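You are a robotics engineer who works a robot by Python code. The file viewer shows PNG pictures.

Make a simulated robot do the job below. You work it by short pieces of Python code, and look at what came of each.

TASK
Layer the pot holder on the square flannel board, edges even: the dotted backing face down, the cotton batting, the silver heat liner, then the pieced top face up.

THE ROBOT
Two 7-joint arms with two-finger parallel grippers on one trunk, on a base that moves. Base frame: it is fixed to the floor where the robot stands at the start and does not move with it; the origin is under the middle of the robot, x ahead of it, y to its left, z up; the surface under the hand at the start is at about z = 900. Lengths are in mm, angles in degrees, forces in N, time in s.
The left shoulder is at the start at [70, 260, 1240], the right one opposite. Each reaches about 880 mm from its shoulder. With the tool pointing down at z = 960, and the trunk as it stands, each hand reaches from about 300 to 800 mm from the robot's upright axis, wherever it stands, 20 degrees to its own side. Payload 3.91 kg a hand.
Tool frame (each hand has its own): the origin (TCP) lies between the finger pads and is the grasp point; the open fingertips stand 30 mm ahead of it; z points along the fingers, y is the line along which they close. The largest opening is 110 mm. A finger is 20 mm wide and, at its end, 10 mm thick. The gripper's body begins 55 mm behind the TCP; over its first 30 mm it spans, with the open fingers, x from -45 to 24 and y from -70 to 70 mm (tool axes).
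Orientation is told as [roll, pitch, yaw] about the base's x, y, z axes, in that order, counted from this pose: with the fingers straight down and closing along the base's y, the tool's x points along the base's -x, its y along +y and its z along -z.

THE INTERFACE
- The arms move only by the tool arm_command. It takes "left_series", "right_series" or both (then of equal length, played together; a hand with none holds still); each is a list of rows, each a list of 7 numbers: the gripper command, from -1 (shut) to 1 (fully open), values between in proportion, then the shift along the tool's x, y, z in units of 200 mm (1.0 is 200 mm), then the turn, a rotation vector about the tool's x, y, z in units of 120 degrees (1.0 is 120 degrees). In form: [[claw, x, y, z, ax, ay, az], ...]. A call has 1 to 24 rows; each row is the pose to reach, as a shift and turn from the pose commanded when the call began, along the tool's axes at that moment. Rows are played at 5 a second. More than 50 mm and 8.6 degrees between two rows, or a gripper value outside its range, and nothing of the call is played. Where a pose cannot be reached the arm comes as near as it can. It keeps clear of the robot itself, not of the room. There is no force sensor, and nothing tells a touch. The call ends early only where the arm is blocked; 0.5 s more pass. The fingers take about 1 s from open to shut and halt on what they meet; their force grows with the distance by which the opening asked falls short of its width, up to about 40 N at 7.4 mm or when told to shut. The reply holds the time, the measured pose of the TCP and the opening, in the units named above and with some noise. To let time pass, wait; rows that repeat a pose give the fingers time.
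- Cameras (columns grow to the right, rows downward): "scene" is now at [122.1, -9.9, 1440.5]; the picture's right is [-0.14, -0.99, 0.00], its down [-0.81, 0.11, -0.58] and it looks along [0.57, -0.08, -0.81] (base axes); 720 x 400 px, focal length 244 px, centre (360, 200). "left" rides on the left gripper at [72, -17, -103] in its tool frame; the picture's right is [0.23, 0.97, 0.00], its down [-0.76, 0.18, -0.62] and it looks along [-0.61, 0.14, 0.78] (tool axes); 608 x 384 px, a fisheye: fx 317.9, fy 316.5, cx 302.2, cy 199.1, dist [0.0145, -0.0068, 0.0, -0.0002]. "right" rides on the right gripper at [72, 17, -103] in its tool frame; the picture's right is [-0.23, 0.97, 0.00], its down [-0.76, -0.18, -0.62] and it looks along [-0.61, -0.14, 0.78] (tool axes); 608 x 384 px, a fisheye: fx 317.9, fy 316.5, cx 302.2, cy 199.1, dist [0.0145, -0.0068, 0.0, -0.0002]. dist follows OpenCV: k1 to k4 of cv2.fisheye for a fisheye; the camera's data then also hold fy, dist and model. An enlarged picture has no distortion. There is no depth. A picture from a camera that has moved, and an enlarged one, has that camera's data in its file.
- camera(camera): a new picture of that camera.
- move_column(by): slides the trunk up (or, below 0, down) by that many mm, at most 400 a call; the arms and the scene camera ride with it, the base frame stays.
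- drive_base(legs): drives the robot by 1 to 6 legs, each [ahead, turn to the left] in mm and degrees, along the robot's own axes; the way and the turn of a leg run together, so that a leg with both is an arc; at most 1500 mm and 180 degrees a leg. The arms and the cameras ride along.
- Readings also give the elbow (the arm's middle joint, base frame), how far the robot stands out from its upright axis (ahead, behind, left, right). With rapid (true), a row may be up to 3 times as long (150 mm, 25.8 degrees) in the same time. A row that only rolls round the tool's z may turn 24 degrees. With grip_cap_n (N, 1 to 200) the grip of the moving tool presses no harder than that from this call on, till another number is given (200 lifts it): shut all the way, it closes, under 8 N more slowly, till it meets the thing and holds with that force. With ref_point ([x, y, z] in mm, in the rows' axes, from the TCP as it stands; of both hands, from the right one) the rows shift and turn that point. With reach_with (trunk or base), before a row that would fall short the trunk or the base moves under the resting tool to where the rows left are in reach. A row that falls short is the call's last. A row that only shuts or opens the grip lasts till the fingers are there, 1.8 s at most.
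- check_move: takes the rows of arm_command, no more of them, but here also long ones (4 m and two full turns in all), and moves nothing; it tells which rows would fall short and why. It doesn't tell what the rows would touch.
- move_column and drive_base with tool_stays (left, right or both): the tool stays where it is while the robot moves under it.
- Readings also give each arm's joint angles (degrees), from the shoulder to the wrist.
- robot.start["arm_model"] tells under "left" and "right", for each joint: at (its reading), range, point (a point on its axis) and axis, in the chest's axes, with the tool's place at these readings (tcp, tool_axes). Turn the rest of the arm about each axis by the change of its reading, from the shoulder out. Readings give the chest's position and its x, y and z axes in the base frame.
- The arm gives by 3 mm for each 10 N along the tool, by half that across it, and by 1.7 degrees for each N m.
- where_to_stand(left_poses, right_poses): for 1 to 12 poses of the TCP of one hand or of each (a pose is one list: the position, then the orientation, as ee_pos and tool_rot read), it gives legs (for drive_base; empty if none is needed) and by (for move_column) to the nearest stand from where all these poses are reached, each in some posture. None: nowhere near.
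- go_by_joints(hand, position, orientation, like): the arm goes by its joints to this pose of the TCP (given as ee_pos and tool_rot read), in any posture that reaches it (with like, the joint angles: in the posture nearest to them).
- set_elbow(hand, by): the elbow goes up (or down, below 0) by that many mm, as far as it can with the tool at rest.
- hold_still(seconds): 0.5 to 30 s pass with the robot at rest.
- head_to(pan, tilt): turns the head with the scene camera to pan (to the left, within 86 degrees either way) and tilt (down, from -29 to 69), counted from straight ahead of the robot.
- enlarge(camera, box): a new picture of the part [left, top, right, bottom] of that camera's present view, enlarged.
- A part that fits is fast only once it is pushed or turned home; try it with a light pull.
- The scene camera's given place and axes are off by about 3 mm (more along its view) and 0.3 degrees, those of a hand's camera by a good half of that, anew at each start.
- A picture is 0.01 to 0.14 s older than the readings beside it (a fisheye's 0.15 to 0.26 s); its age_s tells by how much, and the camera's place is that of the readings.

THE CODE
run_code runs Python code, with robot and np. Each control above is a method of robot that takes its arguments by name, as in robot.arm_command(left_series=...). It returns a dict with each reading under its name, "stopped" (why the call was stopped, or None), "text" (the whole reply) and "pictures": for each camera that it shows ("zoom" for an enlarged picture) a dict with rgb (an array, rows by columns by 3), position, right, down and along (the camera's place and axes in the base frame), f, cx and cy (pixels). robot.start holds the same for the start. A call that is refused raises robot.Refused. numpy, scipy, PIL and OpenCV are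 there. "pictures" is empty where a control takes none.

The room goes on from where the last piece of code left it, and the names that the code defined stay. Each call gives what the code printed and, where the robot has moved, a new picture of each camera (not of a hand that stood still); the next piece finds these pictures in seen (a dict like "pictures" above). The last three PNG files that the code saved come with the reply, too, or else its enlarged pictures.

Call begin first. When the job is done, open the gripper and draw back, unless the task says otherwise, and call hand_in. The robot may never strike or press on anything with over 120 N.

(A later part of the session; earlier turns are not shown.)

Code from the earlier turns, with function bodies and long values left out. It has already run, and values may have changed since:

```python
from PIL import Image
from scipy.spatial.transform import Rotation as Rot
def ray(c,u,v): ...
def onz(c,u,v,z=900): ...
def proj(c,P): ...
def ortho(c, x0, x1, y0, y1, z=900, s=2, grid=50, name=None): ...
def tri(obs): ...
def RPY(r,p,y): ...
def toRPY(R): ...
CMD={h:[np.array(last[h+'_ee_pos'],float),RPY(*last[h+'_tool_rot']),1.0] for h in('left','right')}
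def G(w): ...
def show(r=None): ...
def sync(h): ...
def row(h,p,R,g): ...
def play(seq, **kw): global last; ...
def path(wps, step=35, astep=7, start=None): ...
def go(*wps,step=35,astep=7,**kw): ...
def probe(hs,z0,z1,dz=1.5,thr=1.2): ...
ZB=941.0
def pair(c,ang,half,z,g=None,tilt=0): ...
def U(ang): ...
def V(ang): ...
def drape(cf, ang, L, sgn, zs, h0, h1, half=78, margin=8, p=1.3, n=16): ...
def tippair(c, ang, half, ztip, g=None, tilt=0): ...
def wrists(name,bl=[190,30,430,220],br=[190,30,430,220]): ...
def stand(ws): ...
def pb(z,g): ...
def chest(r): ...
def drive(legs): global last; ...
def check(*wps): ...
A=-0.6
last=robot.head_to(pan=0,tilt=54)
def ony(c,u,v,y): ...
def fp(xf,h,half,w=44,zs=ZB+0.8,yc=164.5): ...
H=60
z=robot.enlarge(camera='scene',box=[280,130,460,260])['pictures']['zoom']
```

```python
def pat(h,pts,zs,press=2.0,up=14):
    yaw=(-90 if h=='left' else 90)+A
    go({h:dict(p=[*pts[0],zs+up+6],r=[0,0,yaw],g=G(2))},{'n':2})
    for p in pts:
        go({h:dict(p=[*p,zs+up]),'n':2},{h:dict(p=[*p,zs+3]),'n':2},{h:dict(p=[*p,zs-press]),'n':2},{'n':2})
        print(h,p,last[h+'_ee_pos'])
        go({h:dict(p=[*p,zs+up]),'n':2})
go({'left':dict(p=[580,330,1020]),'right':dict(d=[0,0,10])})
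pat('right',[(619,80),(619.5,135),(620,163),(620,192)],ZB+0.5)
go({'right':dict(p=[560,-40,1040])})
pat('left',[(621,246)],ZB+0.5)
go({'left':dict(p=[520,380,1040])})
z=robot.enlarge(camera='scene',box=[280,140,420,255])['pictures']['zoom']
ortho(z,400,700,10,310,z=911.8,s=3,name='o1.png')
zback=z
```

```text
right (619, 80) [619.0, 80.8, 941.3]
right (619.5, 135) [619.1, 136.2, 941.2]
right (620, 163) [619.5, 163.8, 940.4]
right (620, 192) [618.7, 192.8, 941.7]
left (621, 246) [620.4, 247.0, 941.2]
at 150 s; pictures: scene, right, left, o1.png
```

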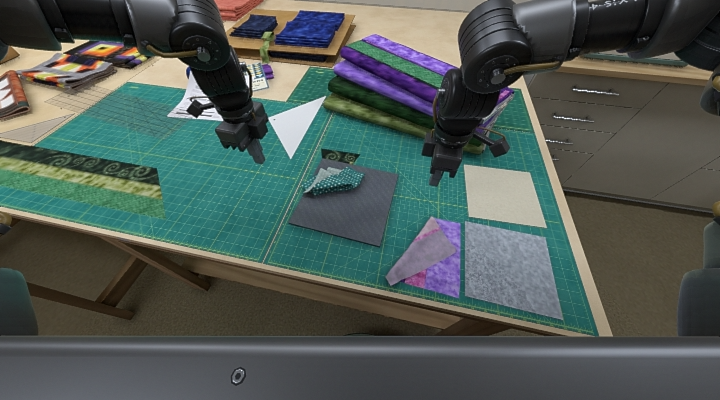

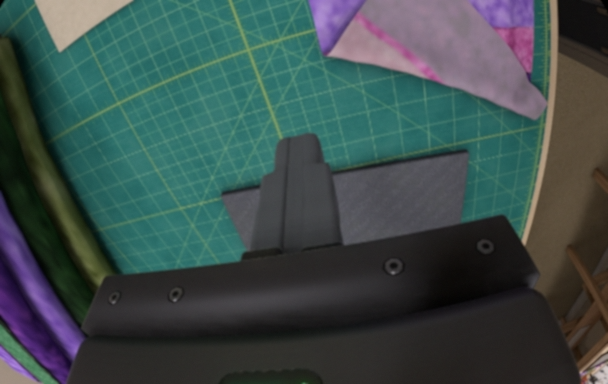

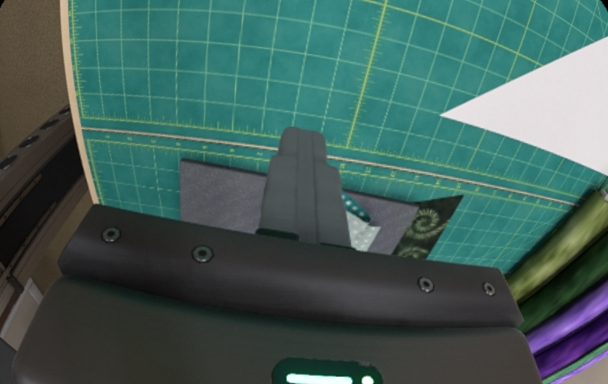

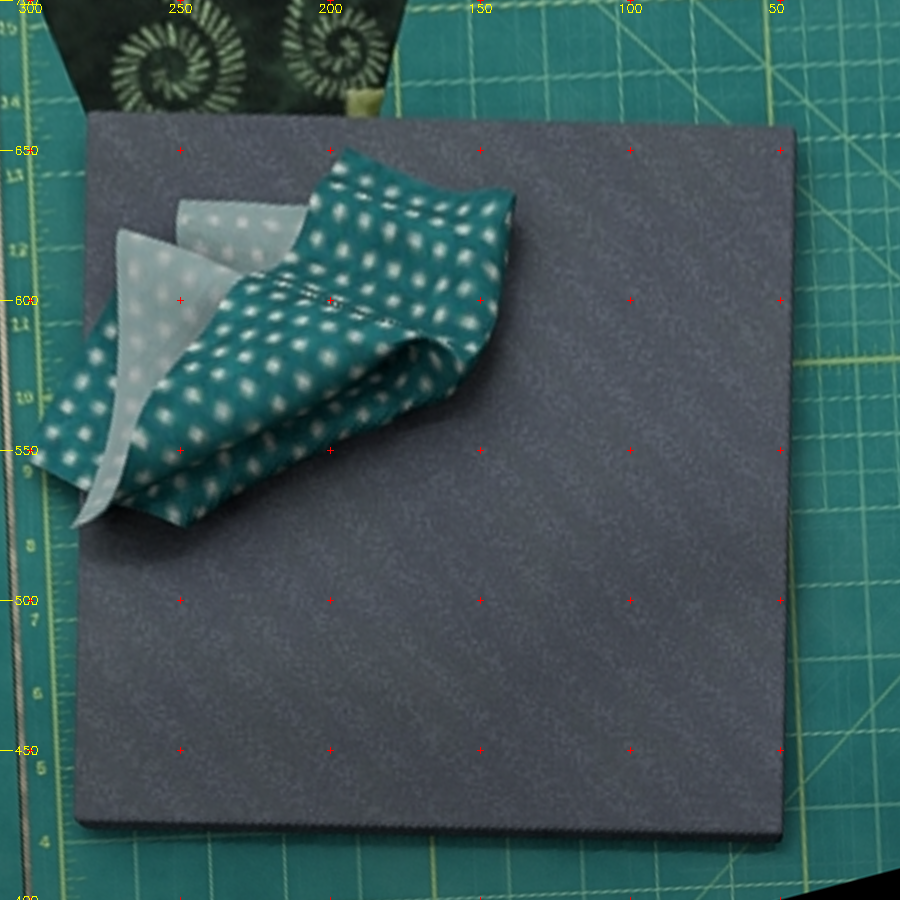

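```python
import os
fs=sorted(os.listdir('.')); print(len(fs),fs[-40:])
print(last['text']); print(list(last['pictures'].keys()))
z1=robot.enlarge(camera='scene',box=[290,150,380,210])['pictures']['zoom']
z2=robot.enlarge(camera='scene',box=[370,205,480,305])['pictures']['zoom']
```

```text
10 ['.link', '.mark', '.new', '.shown', 'now.json', 'o1.png', 'o2.png', 'o3.png', 'pics', 'printed.txt']
time_s: 149.9
left_ee_pos: [519.1, 380.3, 1040.3]
left_tool_rot: [0.0, 0.0, -90.5]
left_grip_width: 0.0
left_joint angles: [116.7, 27.5, -123.4, 98.2, -66.7, 20.5, 52.6]
left_elbow: [320.2, 494.5, 1380.2]
right_ee_pos: [559.9, -40.4, 1038.2]
right_tool_rot: [0.0, -0.2, 89.7]
right_grip_width: 0.2
right_joint angles: [114.1, 23.4, -112.8, 113.2, -69.6, 15.3, 103.3]
right_elbow: [537.8, -267.7, 1373.8]
left joints allow a turn about the tool's z of: [230.0, -120.0]
trunk travel left (down, up): [-749.0, 191.0]
robot x, y, heading: [47.1, 2.2, 15.2]
stands out: [611.0, 284.0, 491.0, 457.0]
chest position: [51.2, -0.5, 1238.0]
chest axes: [[0.9665, 0.2566, -0.0007], [-0.2566, 0.9665, 0.0006], [0.0008, -0.0004, 1.0]]
head pan, tilt: [-0.1, 54.0]
[]
at 150 s; pictures: 196_zoom.png, 197_zoom.png
```

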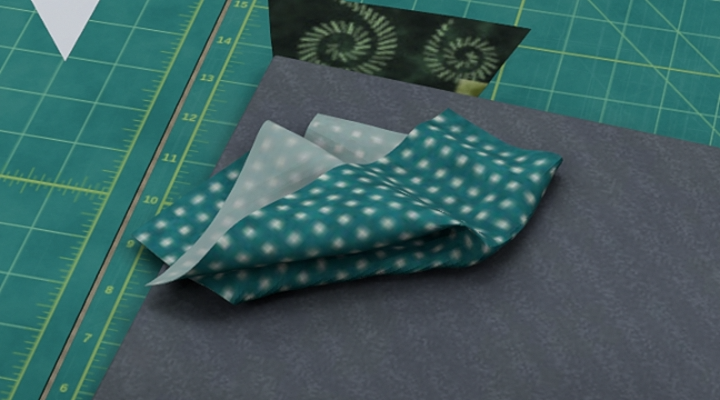

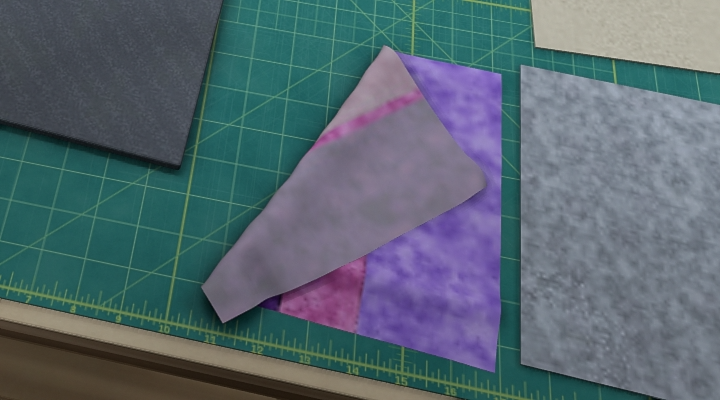

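```python
def look(h,target,dist,yaw,pitch=0,size=150):
    # put the hand so that its camera looks at the target from above, clear of the fingers
    R=RPY(0,0,yaw)
    p=np.array(target,float)+R@np.array([62,0,-dist])*np.array([1,1,1])*1.0
    return p
def zoomat(cam,P,half):
    c=robot.camera(camera=cam)['pictures'][cam]
    u,v=proj(c,np.array(P,float)); H_,W_=c['rgb'].shape[:2]
    hx=half; hy=half*(400/720 if cam=='scene' else 1)
    box=[max(0,u-hx),max(0,v-hy),min(W_,u+hx),min(H_,v+hy)]
    return robot.enlarge(camera=cam,box=[float(b) for b in box])['pictures']['zoom']
T=[585,230,925]
go({'left':dict(p=[585,215,1040],r=[0,0,-90],g=G(110))},{'n':3})
v1=zoomat('left',T,105); Image.fromarray(v1['rgb']).save('o1.png')
go({'left':dict(p=[570,225,1040],r=[0,0,0])},{'n':3})
v2=zoomat('left',T,105); Image.fromarray(v2['rgb']).save('o2.png')
go({'left':dict(p=[560,300,1000],r=[-25,0,-45])},{'n':3})
v3=zoomat('left',T,105); Image.fromarray(v3['rgb']).save('o3.png')
show()
```

```text
left pos [558.4, 300.9, 1000.5] rot [-24.7, -0.1, -44.9] w 109.4 | cmd [ 560.  300. 1000.] [-25.   0. -45.] | q [106.6, 12.1, -129.4, 70.1, -61.2, 51.8, 89.3]
right pos [559.4, -39.8, 1038.5] rot [0.0, -0.2, 89.7] w 0.2 | cmd [ 560.  -40. 1040.] [ 0.   0.  89.4] | q [113.9, 23.4, -112.9, 113.2, -69.5, 15.0, 103.3]
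t 157.6 stopped None
at 158 s; pictures: scene, left, o1.png, o2.png, o3.png
```

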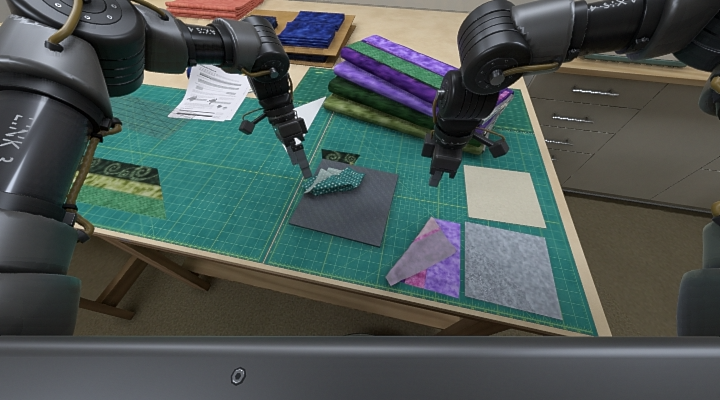

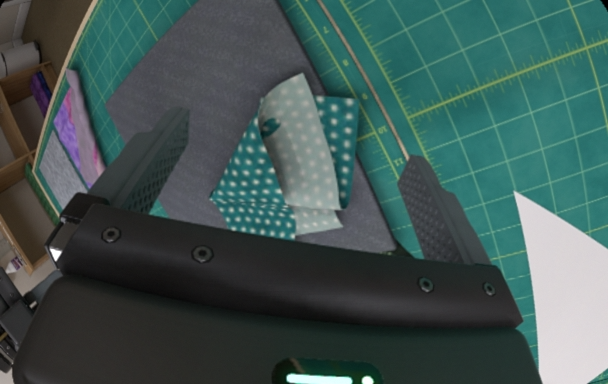

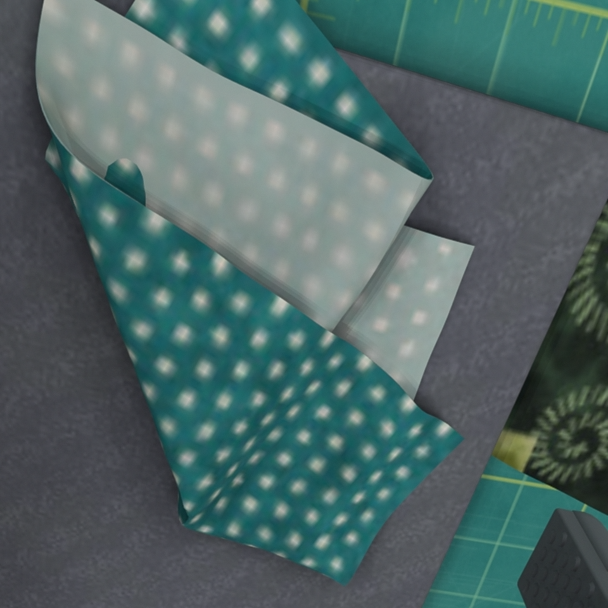

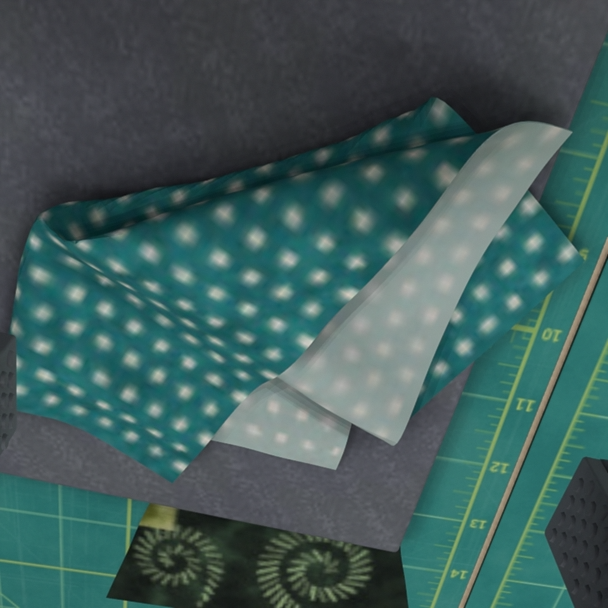

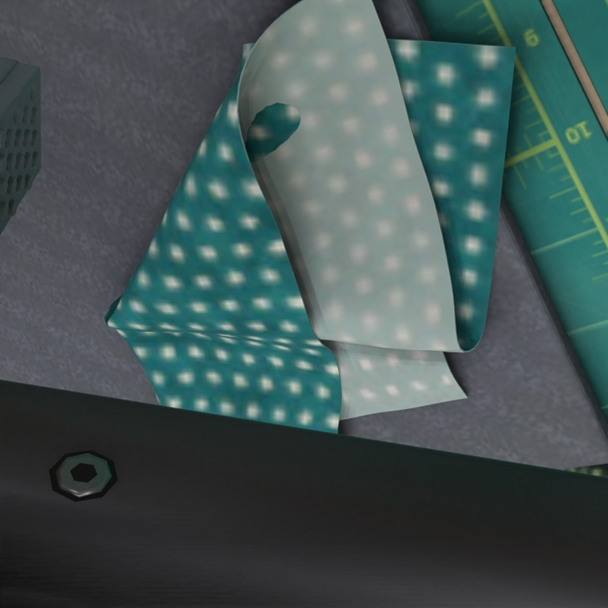

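```python
cl=seen['left']
print('c',tri([(z1,147,287),(v2,572,131),(cl,303,73)]))
print('d',tri([(z1,132,240),(v2,580,256),(v3,515,47)]))
print('e',tri([(z1,447,108),(v1,463,437),(v2,174,481)]))
print('a',tri([(z1,317,114),(v1,474,246),(v2,336,469),(v3,467,398)]))
print('b',tri([(z1,266,120),(v1,430,179),(v2,396,444),(v3,465,351)]))
go({'left':dict(p=[540,270,1030],r=[0,0,-90])},{'n':3})
v4=zoomat('left',[540,260,930],90); Image.fromarray(v4['rgb']).save('o1.png')
go({'left':dict(p=[520,250,1020],r=[0,-15,0])},{'n':3})
v5=zoomat('left',[540,260,930],90); Image.fromarray(v5['rgb']).save('o2.png')
```

```text
c (array([517.2, 283.6, 918.4]), [2.4183076801120484, 1.0866599993693131, 1.7830753533272097])
d (array([547.9, 304.7, 905.7]), [1.485400693210325, 0.6875791139563314, 1.1105688723557487])
e (array([649.2, 196.3, 911.4]), [2.179029872525043, 1.403708113753132, 1.5517368515298224])
a (array([631.7, 251. , 910.7]), [1.8980958850002707, 1.6796410775366748, 1.1989174014962927, 0.9851510042409507])
b (array([611.1, 265.3, 923.9]), [1.7408759819286546, 1.3315670051857904, 0.8939842715391615, 1.2660167235034931])
at 164 s; pictures: scene, left, o1.png, o2.png
```

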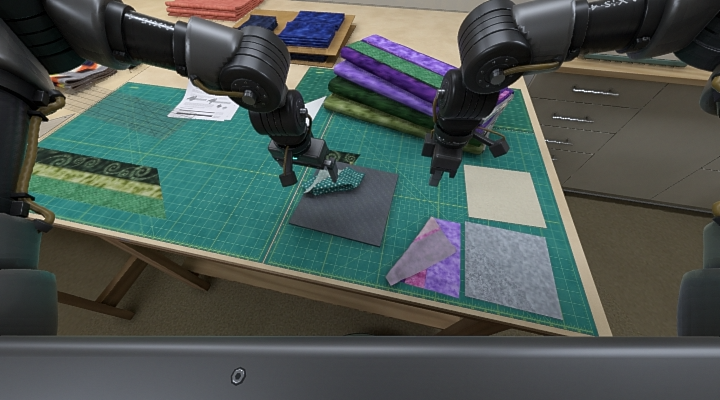

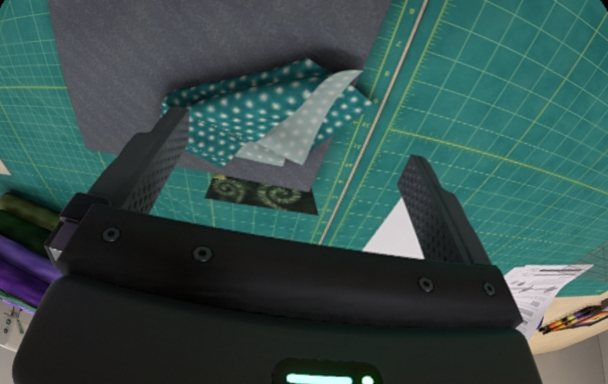

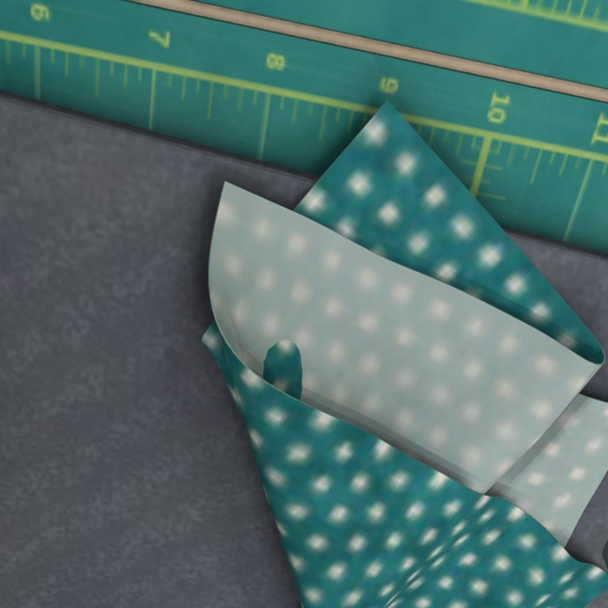

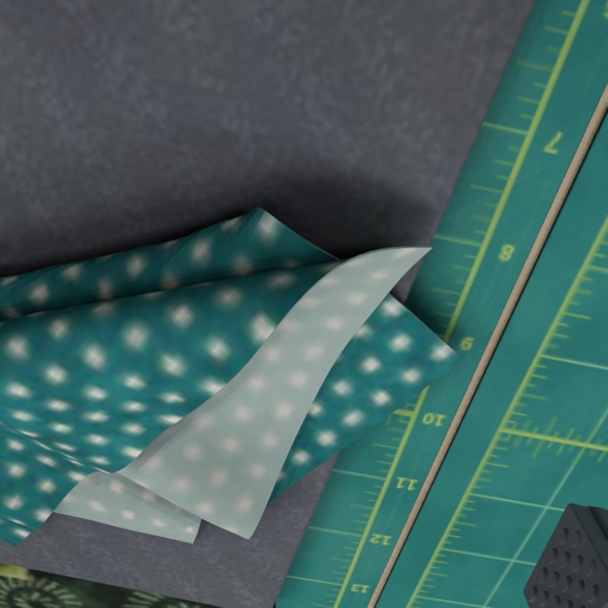

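```python
def dens(P,n=20):
    P=np.array(P,float); return np.vstack([np.linspace(P[i],P[i+1],n,endpoint=False) for i in range(len(P)-1)]+[P[-1:]])
def curve3(ca,Pa,cb_,Pb):
    out=[]
    for u_,v_ in Pa:
        best=min((tri([(ca,u_,v_),(cb_,*q)]) for q in dens(Pb)),key=lambda t:t[1][0])
        out.append([*best[0],best[1][0]])
    return np.array(out)
print(curve3(v5,[(430,247),(400,247),(370,252),(330,272),(290,320),(250,375),(190,425),(120,472)],v4,[(224,181),(212,240),(209,290),(215,325),(230,355),(255,378),(290,397),(380,440),(480,492)]))
print(curve3(v5,[(430,247),(390,295),(350,345),(310,410),(280,475),(250,538)],v4,[(224,181),(300,212),(400,260),(500,305),(600,364)]))
def onx(c,u,v,x):
    d=ray(c,u,v); p=np.array(c['position']); return p+d*(x-p[0])/d[0]
im=ortho(v4,480,660,180,330,z=930,s=4,grid=10); im2=ortho(v5,480,660,180,330,z=930,s=4,grid=10)
Image.fromarray(np.hstack([im,im2])).save('o1.png')
```

```text
[[515.9 282.9 920.7   0.1]
 [515.6 275.8 924.4   0.1]
 [516.4 269.6 927.7   0.1]
 [518.9 261.8 934.5   0. ]
 [526.4 255.8 942.4   0. ]
 [540.6 250.8 943.7   0.1]
 [563.7 241.1 936.2   0.1]
 [594.8 226.3 924.2   0.4]]
[[518.5 284.2 915.6   0.1]
 [533.8 280.9 911.7   0.2]
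 [551.5 276.6 908.6   0.2]
 [572.7 272.6 909.4   0.2]
 [593.3 269.6 914.4   0.2]
 [611.2 266.1 922.8   0.5]]
at 164 s; pictures: o1.png
```

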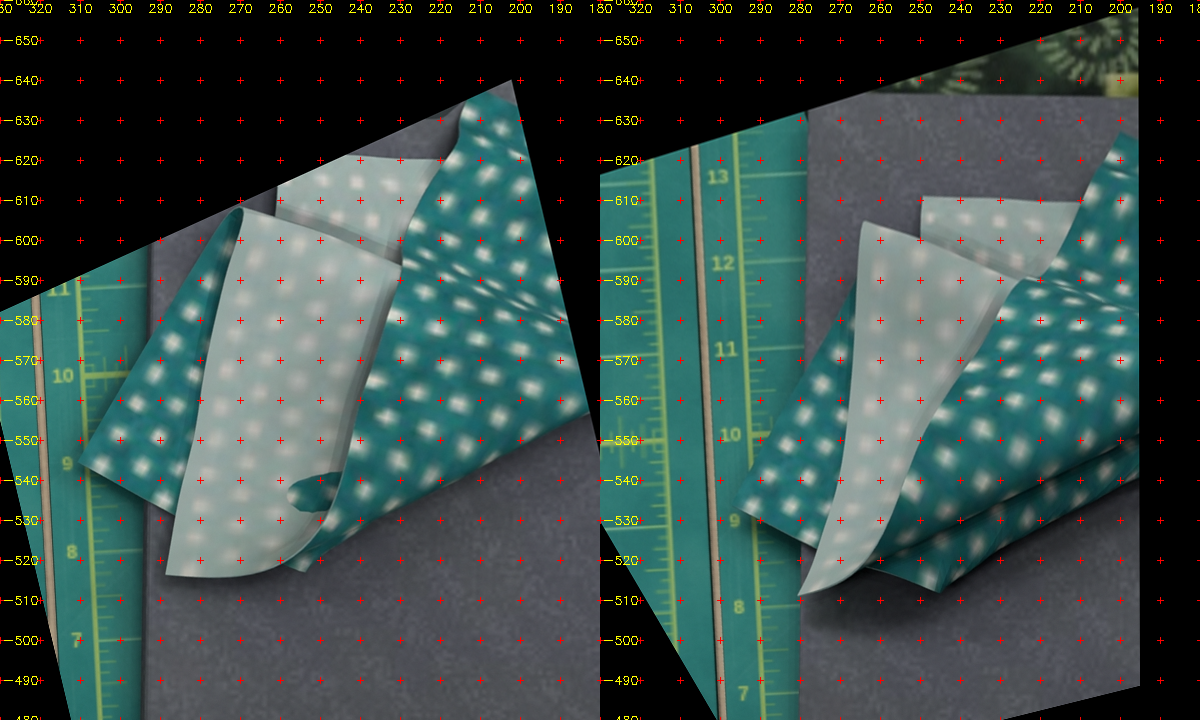

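```python
go({'left':dict(p=[528,256,1010],r=[0,0,-27],g=G(30))},{'n':2},{'left':dict(p=[528,256,957]),'n':6},{'n':2})
show()
v=zoomat('left',[528,256,930],80); Image.fromarray(v['rgb']).save('o1.png')
v=zoomat('scene',[550,240,930],45); Image.fromarray(v['rgb']).save('o2.png')
```

```text
left pos [528.1, 255.8, 955.0] rot [-0.1, -0.2, -26.8] w 29.5 | cmd [528. 256. 957.] [  0.   0. -27.] | q [106.0, 12.8, -121.5, 97.6, -60.4, 12.0, 131.9]
right pos [559.4, -40.0, 1038.5] rot [0.0, -0.2, 89.7] w 0.2 | cmd [ 560.  -40. 1040.] [ 0.   0.  89.4] | q [114.1, 23.4, -112.8, 113.2, -69.6, 15.2, 103.3]
t 166.9 stopped None
at 167 s; pictures: scene, left, o1.png, o2.png
```

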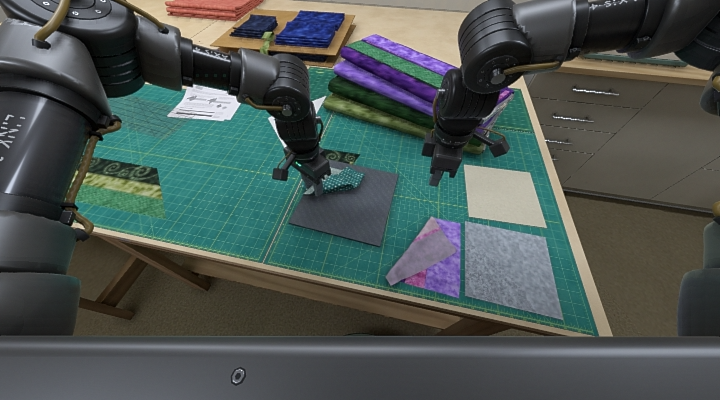

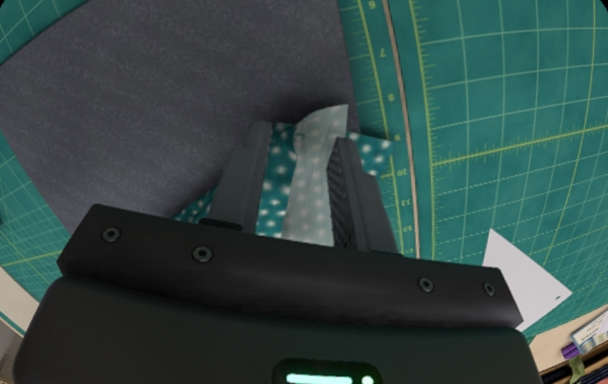

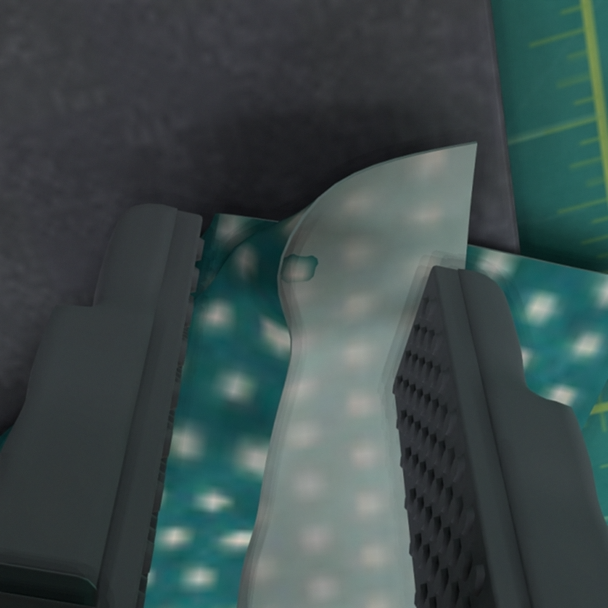

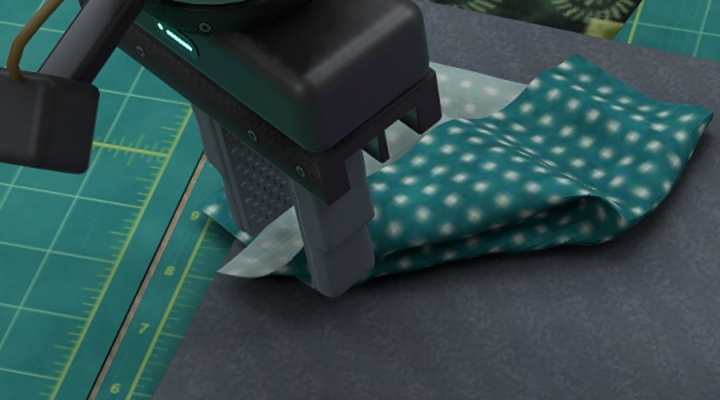

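```python
go({'left':dict(p=[528,256,959.5]),'n':1},{'left':dict(g=-1),'n':6},{'n':3})
show()
v=zoomat('left',[528,256,930],80); Image.fromarray(v['rgb']).save('o1.png')
go({'left':dict(p=[528,256,1040]),'n':10},{'n':2})
v=zoomat('scene',[550,240,970],60); Image.fromarray(v['rgb']).save('o2.png')
go({'left':dict(p=[540,240,1210]),'n':14},{'n':5})
v=zoomat('scene',[540,240,1060],130); Image.fromarray(v['rgb']).save('o3.png')
show()
```

```text
left pos [528.1, 257.4, 958.1] rot [-0.1, -0.2, -26.8] w 1.5 | cmd [528.  256.  959.5] [  0.   0. -27.] | q [106.3, 13.1, -121.2, 97.8, -60.7, 12.1, 132.0]
right pos [559.3, -40.0, 1038.5] rot [0.0, -0.2, 89.7] w 0.2 | cmd [ 560.  -40. 1040.] [ 0.   0.  89.4] | q [114.1, 23.4, -112.8, 113.2, -69.6, 15.2, 103.3]
t 169.6 stopped None
left pos [538.1, 239.1, 1209.5] rot [-0.1, -0.2, -26.8] w 1.5 | cmd [ 540.  240. 1210.] [  0.   0. -27.] | q [133.5, 8.3, -118.6, 87.6, -71.1, 43.7, 124.1]
right pos [559.4, -40.1, 1038.5] rot [0.0, -0.2, 89.7] w 0.2 | cmd [ 560.  -40. 1040.] [ 0.   0.  89.4] | q [114.0, 23.4, -112.8, 113.2, -69.6, 15.2, 103.3]
t 176.0 stopped None
at 176 s; pictures: scene, left, o1.png, o2.png, o3.png
```

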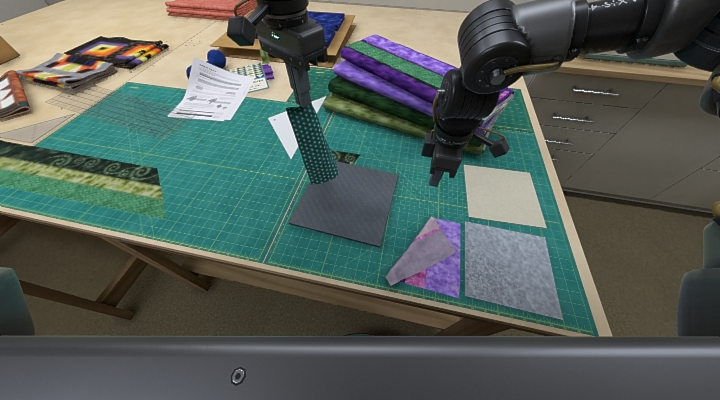

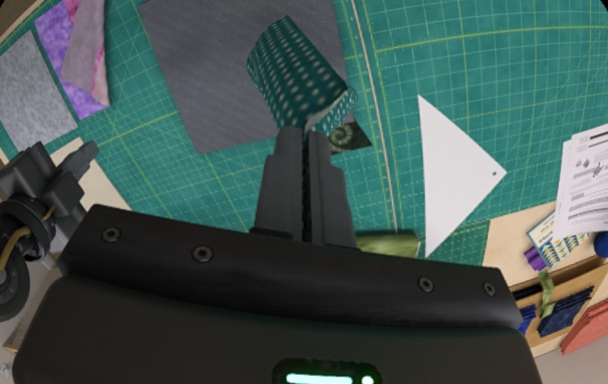

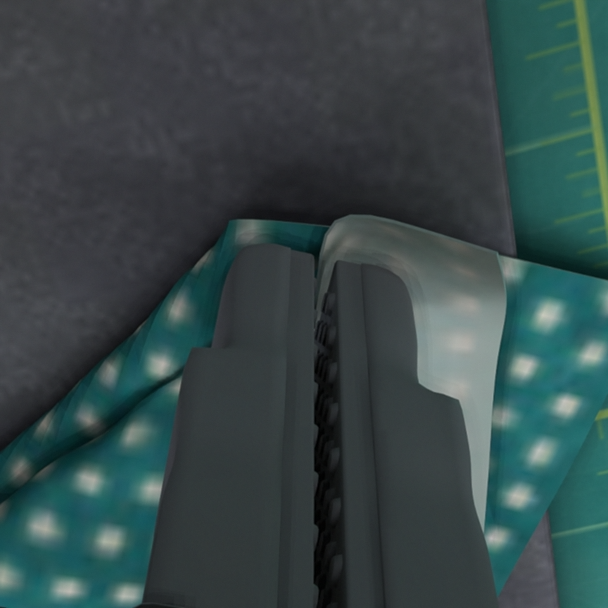

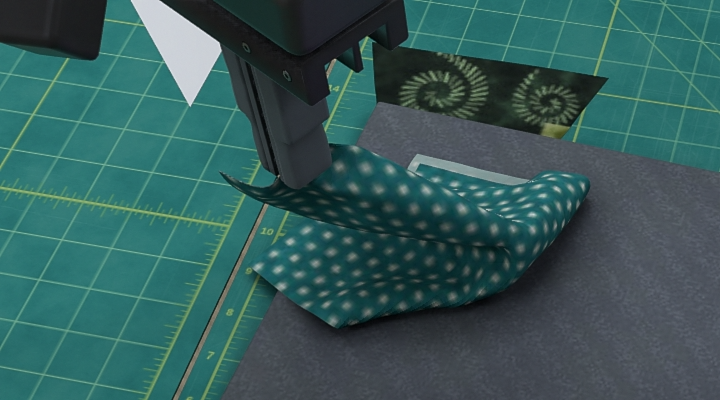

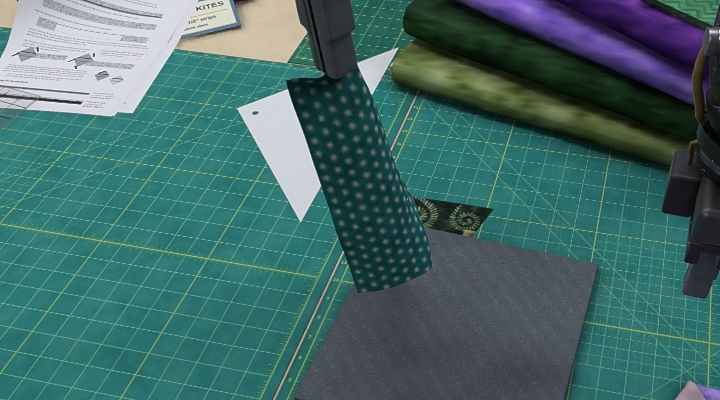

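```python
V_={}
for i,yaw in enumerate((-90,-150,-200)):
    go({'left':dict(p=[500,240,1210],r=[0,0,yaw])},{'n':5},astep=5)
    v=zoomat('scene',[500,240,1080],120); V_[yaw]=v; Image.fromarray(v['rgb']).save(f'o{i+1}.png')
    show()
```

```text
left pos [498.8, 240.6, 1208.9] rot [0.0, -0.1, -89.9] w 1.5 | cmd [ 500.  240. 1210.] [  0.   0. -90.] | q [140.3, 11.0, -123.9, 100.4, -59.0, 44.4, 72.1]
right pos [559.3, -40.0, 1038.6] rot [0.0, -0.2, 89.7] w 0.2 | cmd [ 560.  -40. 1040.] [ 0.   0.  89.4] | q [114.0, 23.4, -112.8, 113.2, -69.6, 15.1, 103.3]
t 181.3 stopped None
left pos [500.5, 241.1, 1207.8] rot [-0.1, 0.0, -149.8] w 1.5 | cmd [ 500.  240. 1210.] [   0.    0. -150.] | q [142.8, 9.4, -128.8, 100.9, -52.6, 46.0, 14.2]
right pos [559.3, -40.0, 1038.6] rot [0.0, -0.2, 89.7] w 0.2 | cmd [ 560.  -40. 1040.] [ 0.   0.  89.4] | q [113.9, 23.4, -112.8, 113.2, -69.5, 15.1, 103.3]
t 185.3 stopped None
left pos [498.9, 239.5, 1209.7] rot [0.0, 0.0, 160.1] w 1.5 | cmd [ 500.  240. 1210.] [  0.   0. 160.] | q [142.8, 9.5, -128.5, 100.9, -53.0, 46.0, -35.9]
right pos [559.4, -40.0, 1038.5] rot [0.0, -0.2, 89.7] w 0.2 | cmd [ 560.  -40. 1040.] [ 0.   0.  89.4] | q [113.9, 23.4, -112.8, 113.2, -69.6, 15.1, 103.3]
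t 188.7 stopped None
at 189 s; pictures: scene, left, o1.png, o2.png, o3.png
```

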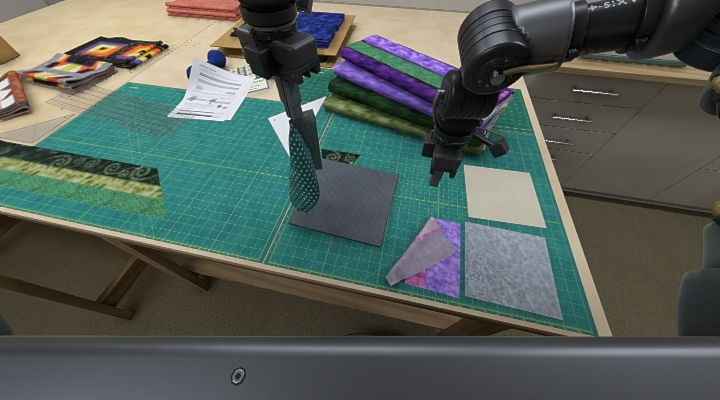

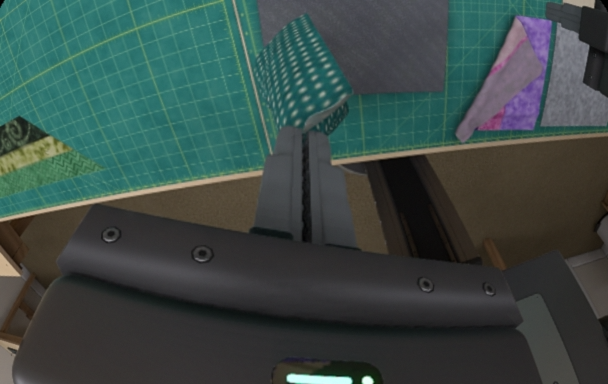

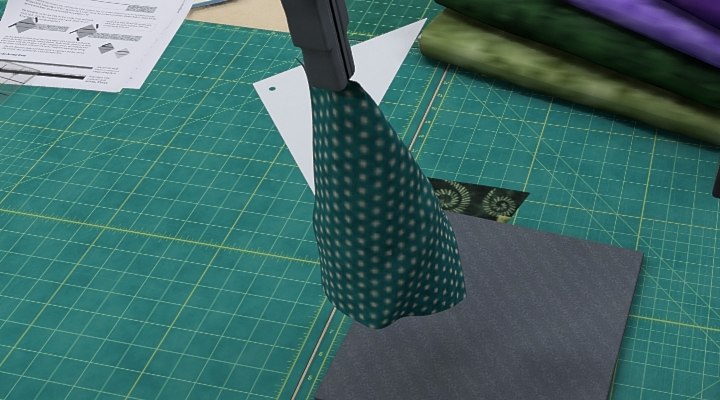

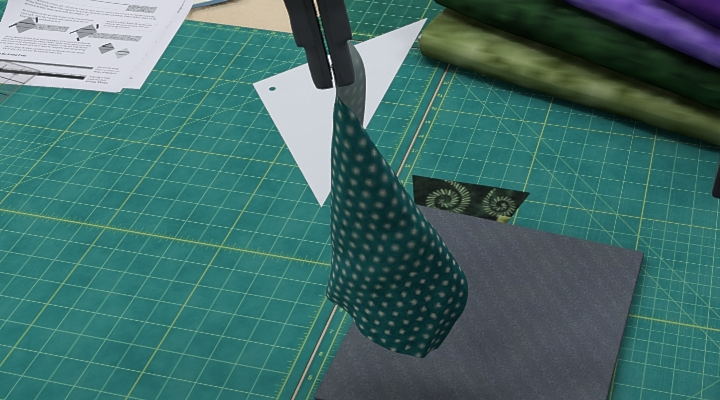

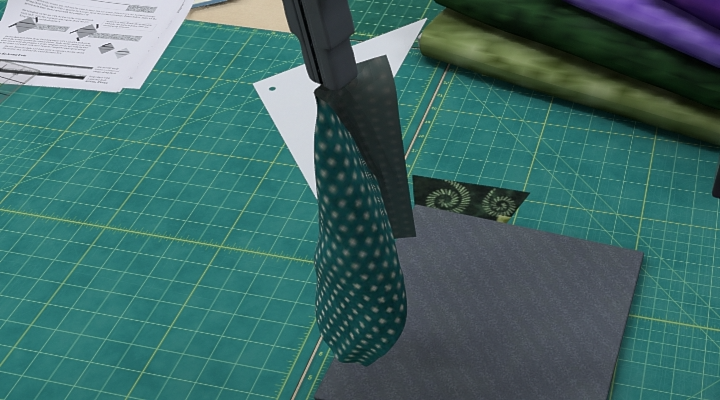

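```python
for i,yaw in enumerate((-235,-265,-295)):
    go({'left':dict(p=[500,240,1210],r=[0,0,yaw])},{'n':8},astep=4)
    v=zoomat('scene',[500,240,1080],120); V_[yaw]=v; Image.fromarray(v['rgb']).save(f'o{i+1}.png')
    show()
```

```text
left pos [499.0, 239.4, 1209.7] rot [0.1, 0.0, 125.3] w 1.5 | cmd [ 500.  240. 1210.] [  0.   0. 125.] | q [142.0, 9.9, -127.1, 100.6, -55.0, 45.7, -71.6]
right pos [559.3, -40.0, 1038.6] rot [0.0, -0.2, 89.7] w 0.2 | cmd [ 560.  -40. 1040.] [ 0.   0.  89.4] | q [113.9, 23.4, -112.8, 113.2, -69.6, 15.1, 103.3]
t 192.2 stopped None
left pos [498.9, 239.0, 1209.2] rot [0.0, 0.0, 95.2] w 1.5 | cmd [ 500.  240. 1210.] [ 0.  0. 95.] | q [142.5, 9.6, -128.0, 100.8, -53.7, 45.9, -101.0]
right pos [559.3, -40.0, 1038.6] rot [0.0, -0.2, 89.7] w 0.2 | cmd [ 560.  -40. 1040.] [ 0.   0.  89.4] | q [114.0, 23.4, -112.8, 113.2, -69.6, 15.1, 103.3]
t 195.8 stopped None
left pos [499.2, 241.6, 1208.9] rot [0.0, 0.3, 65.1] w 1.5 | cmd [ 500.  240. 1210.] [ 0.  0. 65.] | q [142.8, 9.5, -128.4, 101.0, -53.0, 46.0, -131.0]
right pos [559.3, -40.0, 1038.6] rot [0.0, -0.2, 89.7] w 0.2 | cmd [ 560.  -40. 1040.] [ 0.   0.  89.4] | q [114.0, 23.4, -112.8, 113.2, -69.6, 15.1, 103.3]
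t 199.4 stopped None
at 199 s; pictures: scene, left, o1.png, o2.png, o3.png
```

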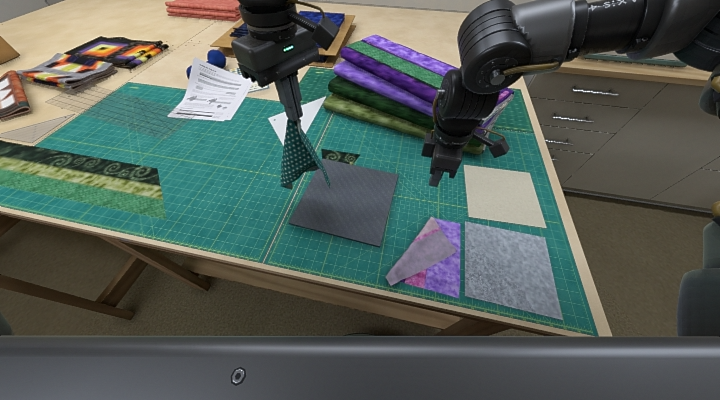

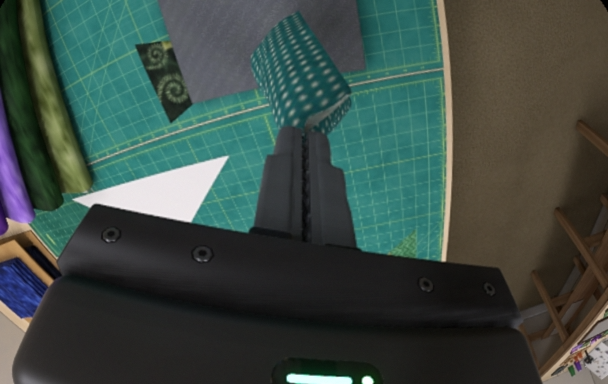

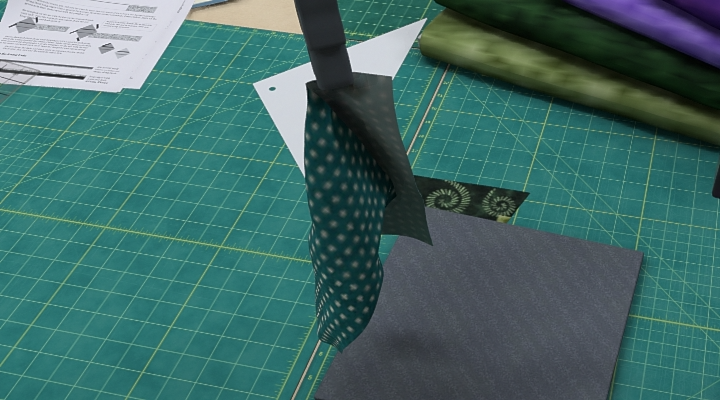

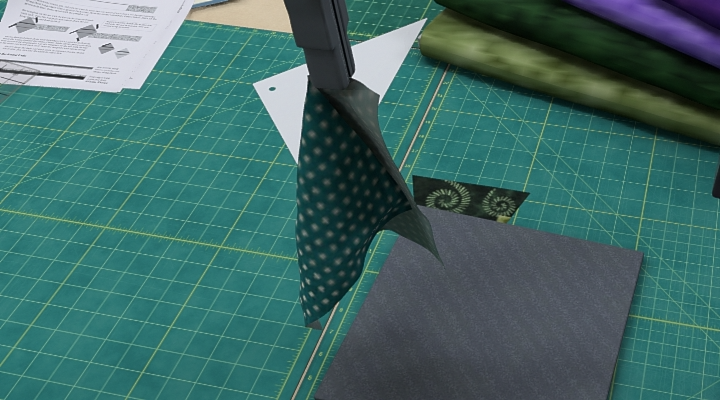

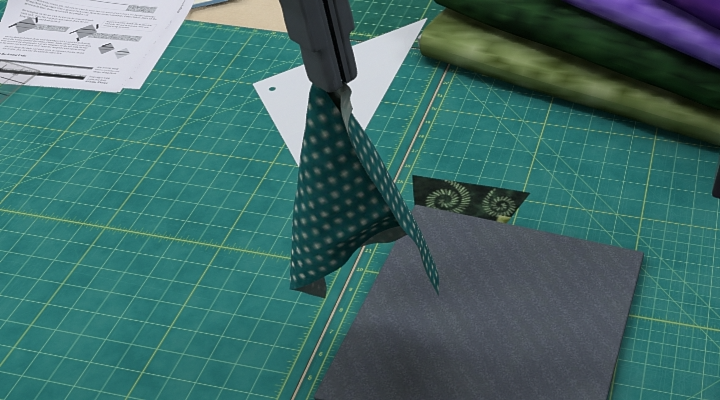

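```python
go({'left':dict(p=[500,240,1210],r=[0,0,-240])},{'left':dict(r=[0,0,-180])},astep=6)
def Rf(phi,roll0,head=0):
    # tool tipped forward by phi from straight down; roll0 = yaw before tipping
    return Rot.from_euler('z',head,degrees=True).as_matrix()@Rot.from_euler('y',-phi,degrees=True).as_matrix()@RPY(0,0,roll0)
for phi in (40,60,80):
    print(phi,check({'left':dict(p=[620,230,1200],R=Rf(phi,-180,0))}))
    print(phi,check({'left':dict(p=[620,200,1200],R=Rf(phi,-180,-25))}))
```

```text
40 every row is in reach
40 every row is in reach
60 every row is in reach
60 every row is in reach
80 every row is in reach
80 every row is in reach
at 204 s; pictures: scene, left
```

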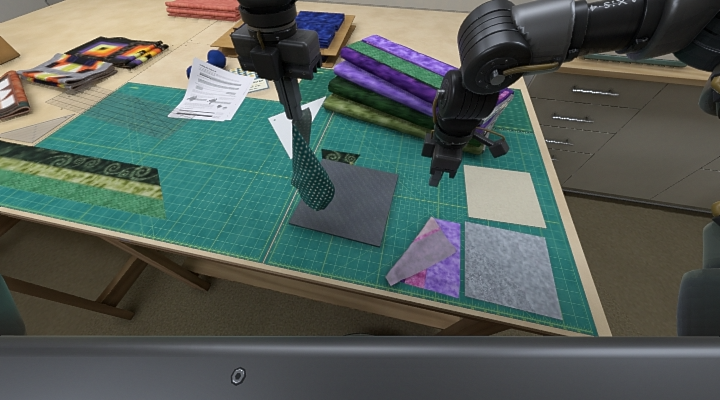

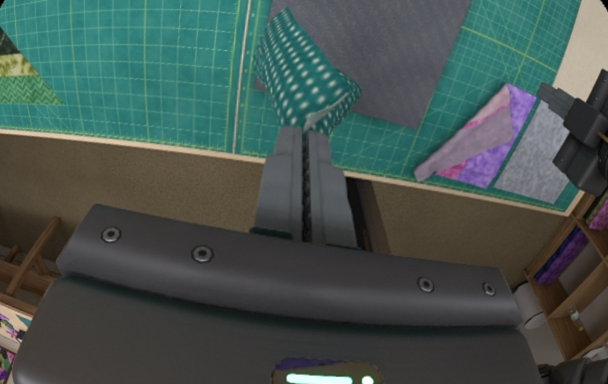

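```python
go({'right':dict(p=[470,-120,1100],r=[0,0,90],g=G(60))})
go({'left':dict(p=[620,230,1210],R=Rf(65,-180,0))},{'n':8},astep=4)
print(check({'right':dict(p=[520,20,1080],R=Rf(60,0,50))}))
print(check({'right':dict(p=[520,20,1080],R=Rf(70,90,50))}))
print(check({'right':dict(p=[520,20,1080],R=Rf(90,180,50))}))
show()
v=zoomat('scene',[640,230,1080],120); Image.fromarray(v['rgb']).save('o1.png')
```

```text
right hand would fall short: row 1 (row 1: joint 3, 4 at its end (1 is at the shoulder); short by 69.0 mm and 34.0 degrees; the last pose is in reach with the trunk moved by 50.0 mm; with reach_with the robot looks for a place from which the rows are in reach)
right hand would fall short: row 1 (row 1: joint 3, 4 at its end (1 is at the shoulder); short by 119.0 mm and 67.0 degrees; the last pose is in reach with the trunk moved by 50.0 mm; with reach_with the robot looks for a place from which the rows are in reach)
right hand would fall short: row 1 (row 1: joint 3, 4 at its end (1 is at the shoulder); short by 126.0 mm and 127.0 degrees; another posture of the arm reaches the last pose; with reach_with the robot looks for a place from which the rows are in reach)
left pos [618.5, 229.7, 1209.8] rot [-0.7, 65.3, 179.2] w 1.5 | cmd [ 620.  230. 1210.] [   0.   65. -180.] | q [126.5, 17.6, -115.4, 119.0, -55.4, -40.9, -6.6]
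right pos [468.3, -118.9, 1100.3] rot [0.1, -0.2, 90.2] w 60.1 | cmd [ 470. -120. 1100.] [ 0.  0. 90.] | q [125.5, 35.7, -106.6, 139.4, -71.0, 22.1, 117.9]
t 211.2 stopped None
at 211 s; pictures: scene, right, left, o1.png
```

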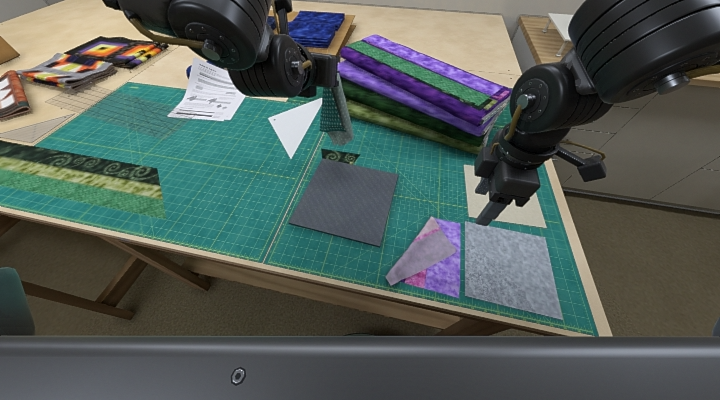

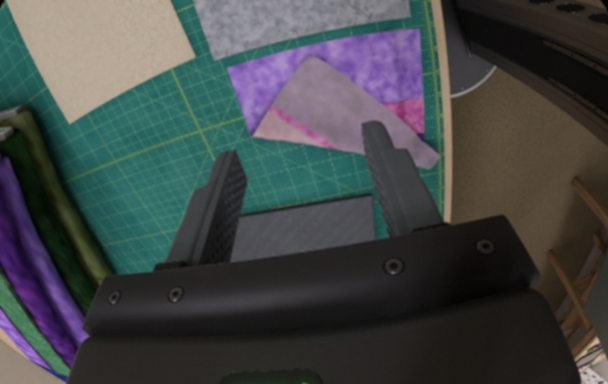

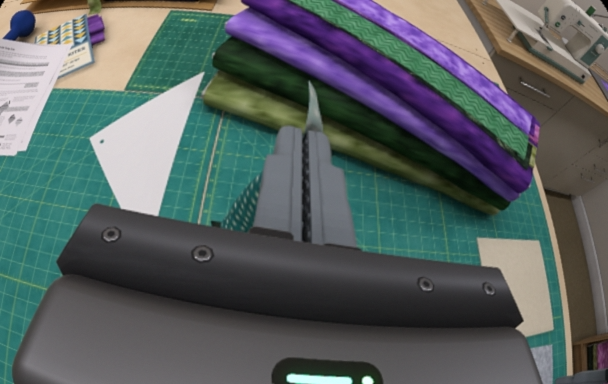

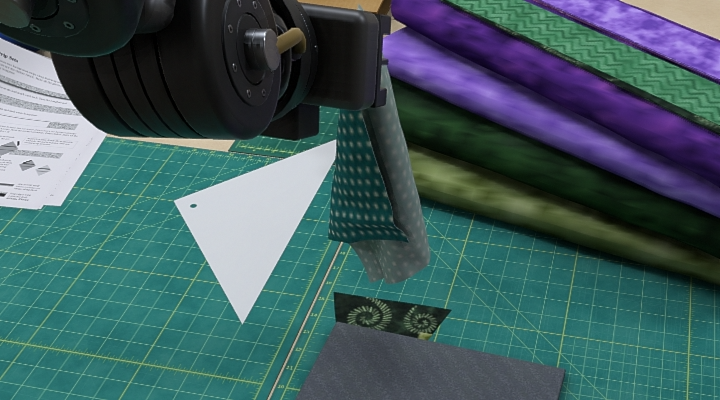

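```python
for p,phi,hd in (([600,80,1070],65,45),([600,80,1070],80,45),([600,80,1070],65,70),([620,100,1070],50,45),([640,200,1060],70,45),([640,200,1060],90,45),([640,200,1060],70,70)):
    print(p,phi,hd,check({'right':dict(p=[560,-20,1080],R=Rf(20,60,0))},{'right':dict(p=p,R=Rf(phi,0,hd))}))
```

```text
[600, 80, 1070] 65 45 every row is in reach
[600, 80, 1070] 80 45 every row is in reach
[600, 80, 1070] 65 70 every row is in reach
[620, 100, 1070] 50 45 every row is in reach
[640, 200, 1060] 70 45 every row is in reach
[640, 200, 1060] 90 45 every row is in reach
[640, 200, 1060] 70 70 every row is in reach
at 212 s; pictures: scene
```

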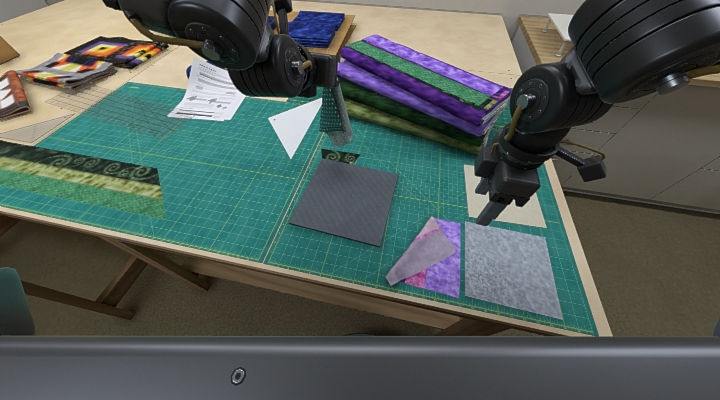

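```python
go({'right':dict(p=[560,-20,1080],R=Rf(20,60,0))},{'right':dict(p=[590,100,1080],R=Rf(70,0,55),g=G(70))},{'n':4})
show()
vs=zoomat('scene',[630,230,1080],70); Image.fromarray(vs['rgb']).save('o1.png')
vr=zoomat('right',[630,230,1090],130); Image.fromarray(vr['rgb']).save('o2.png')
```

```text
left pos [618.9, 229.7, 1209.6] rot [-0.7, 65.3, 179.2] w 1.5 | cmd [ 620.  230. 1210.] [   0.   65. -180.] | q [126.5, 17.6, -115.4, 119.0, -55.4, -41.0, -6.6]
right pos [588.1, 100.9, 1080.5] rot [0.0, -70.2, 55.3] w 70.3 | cmd [ 590.  100. 1080.] [ -0. -70.  55.] | q [83.5, 36.6, -97.4, 127.2, -12.2, -50.5, 96.9]
t 216.3 stopped None
at 217 s; pictures: scene, right, o1.png, o2.png
```

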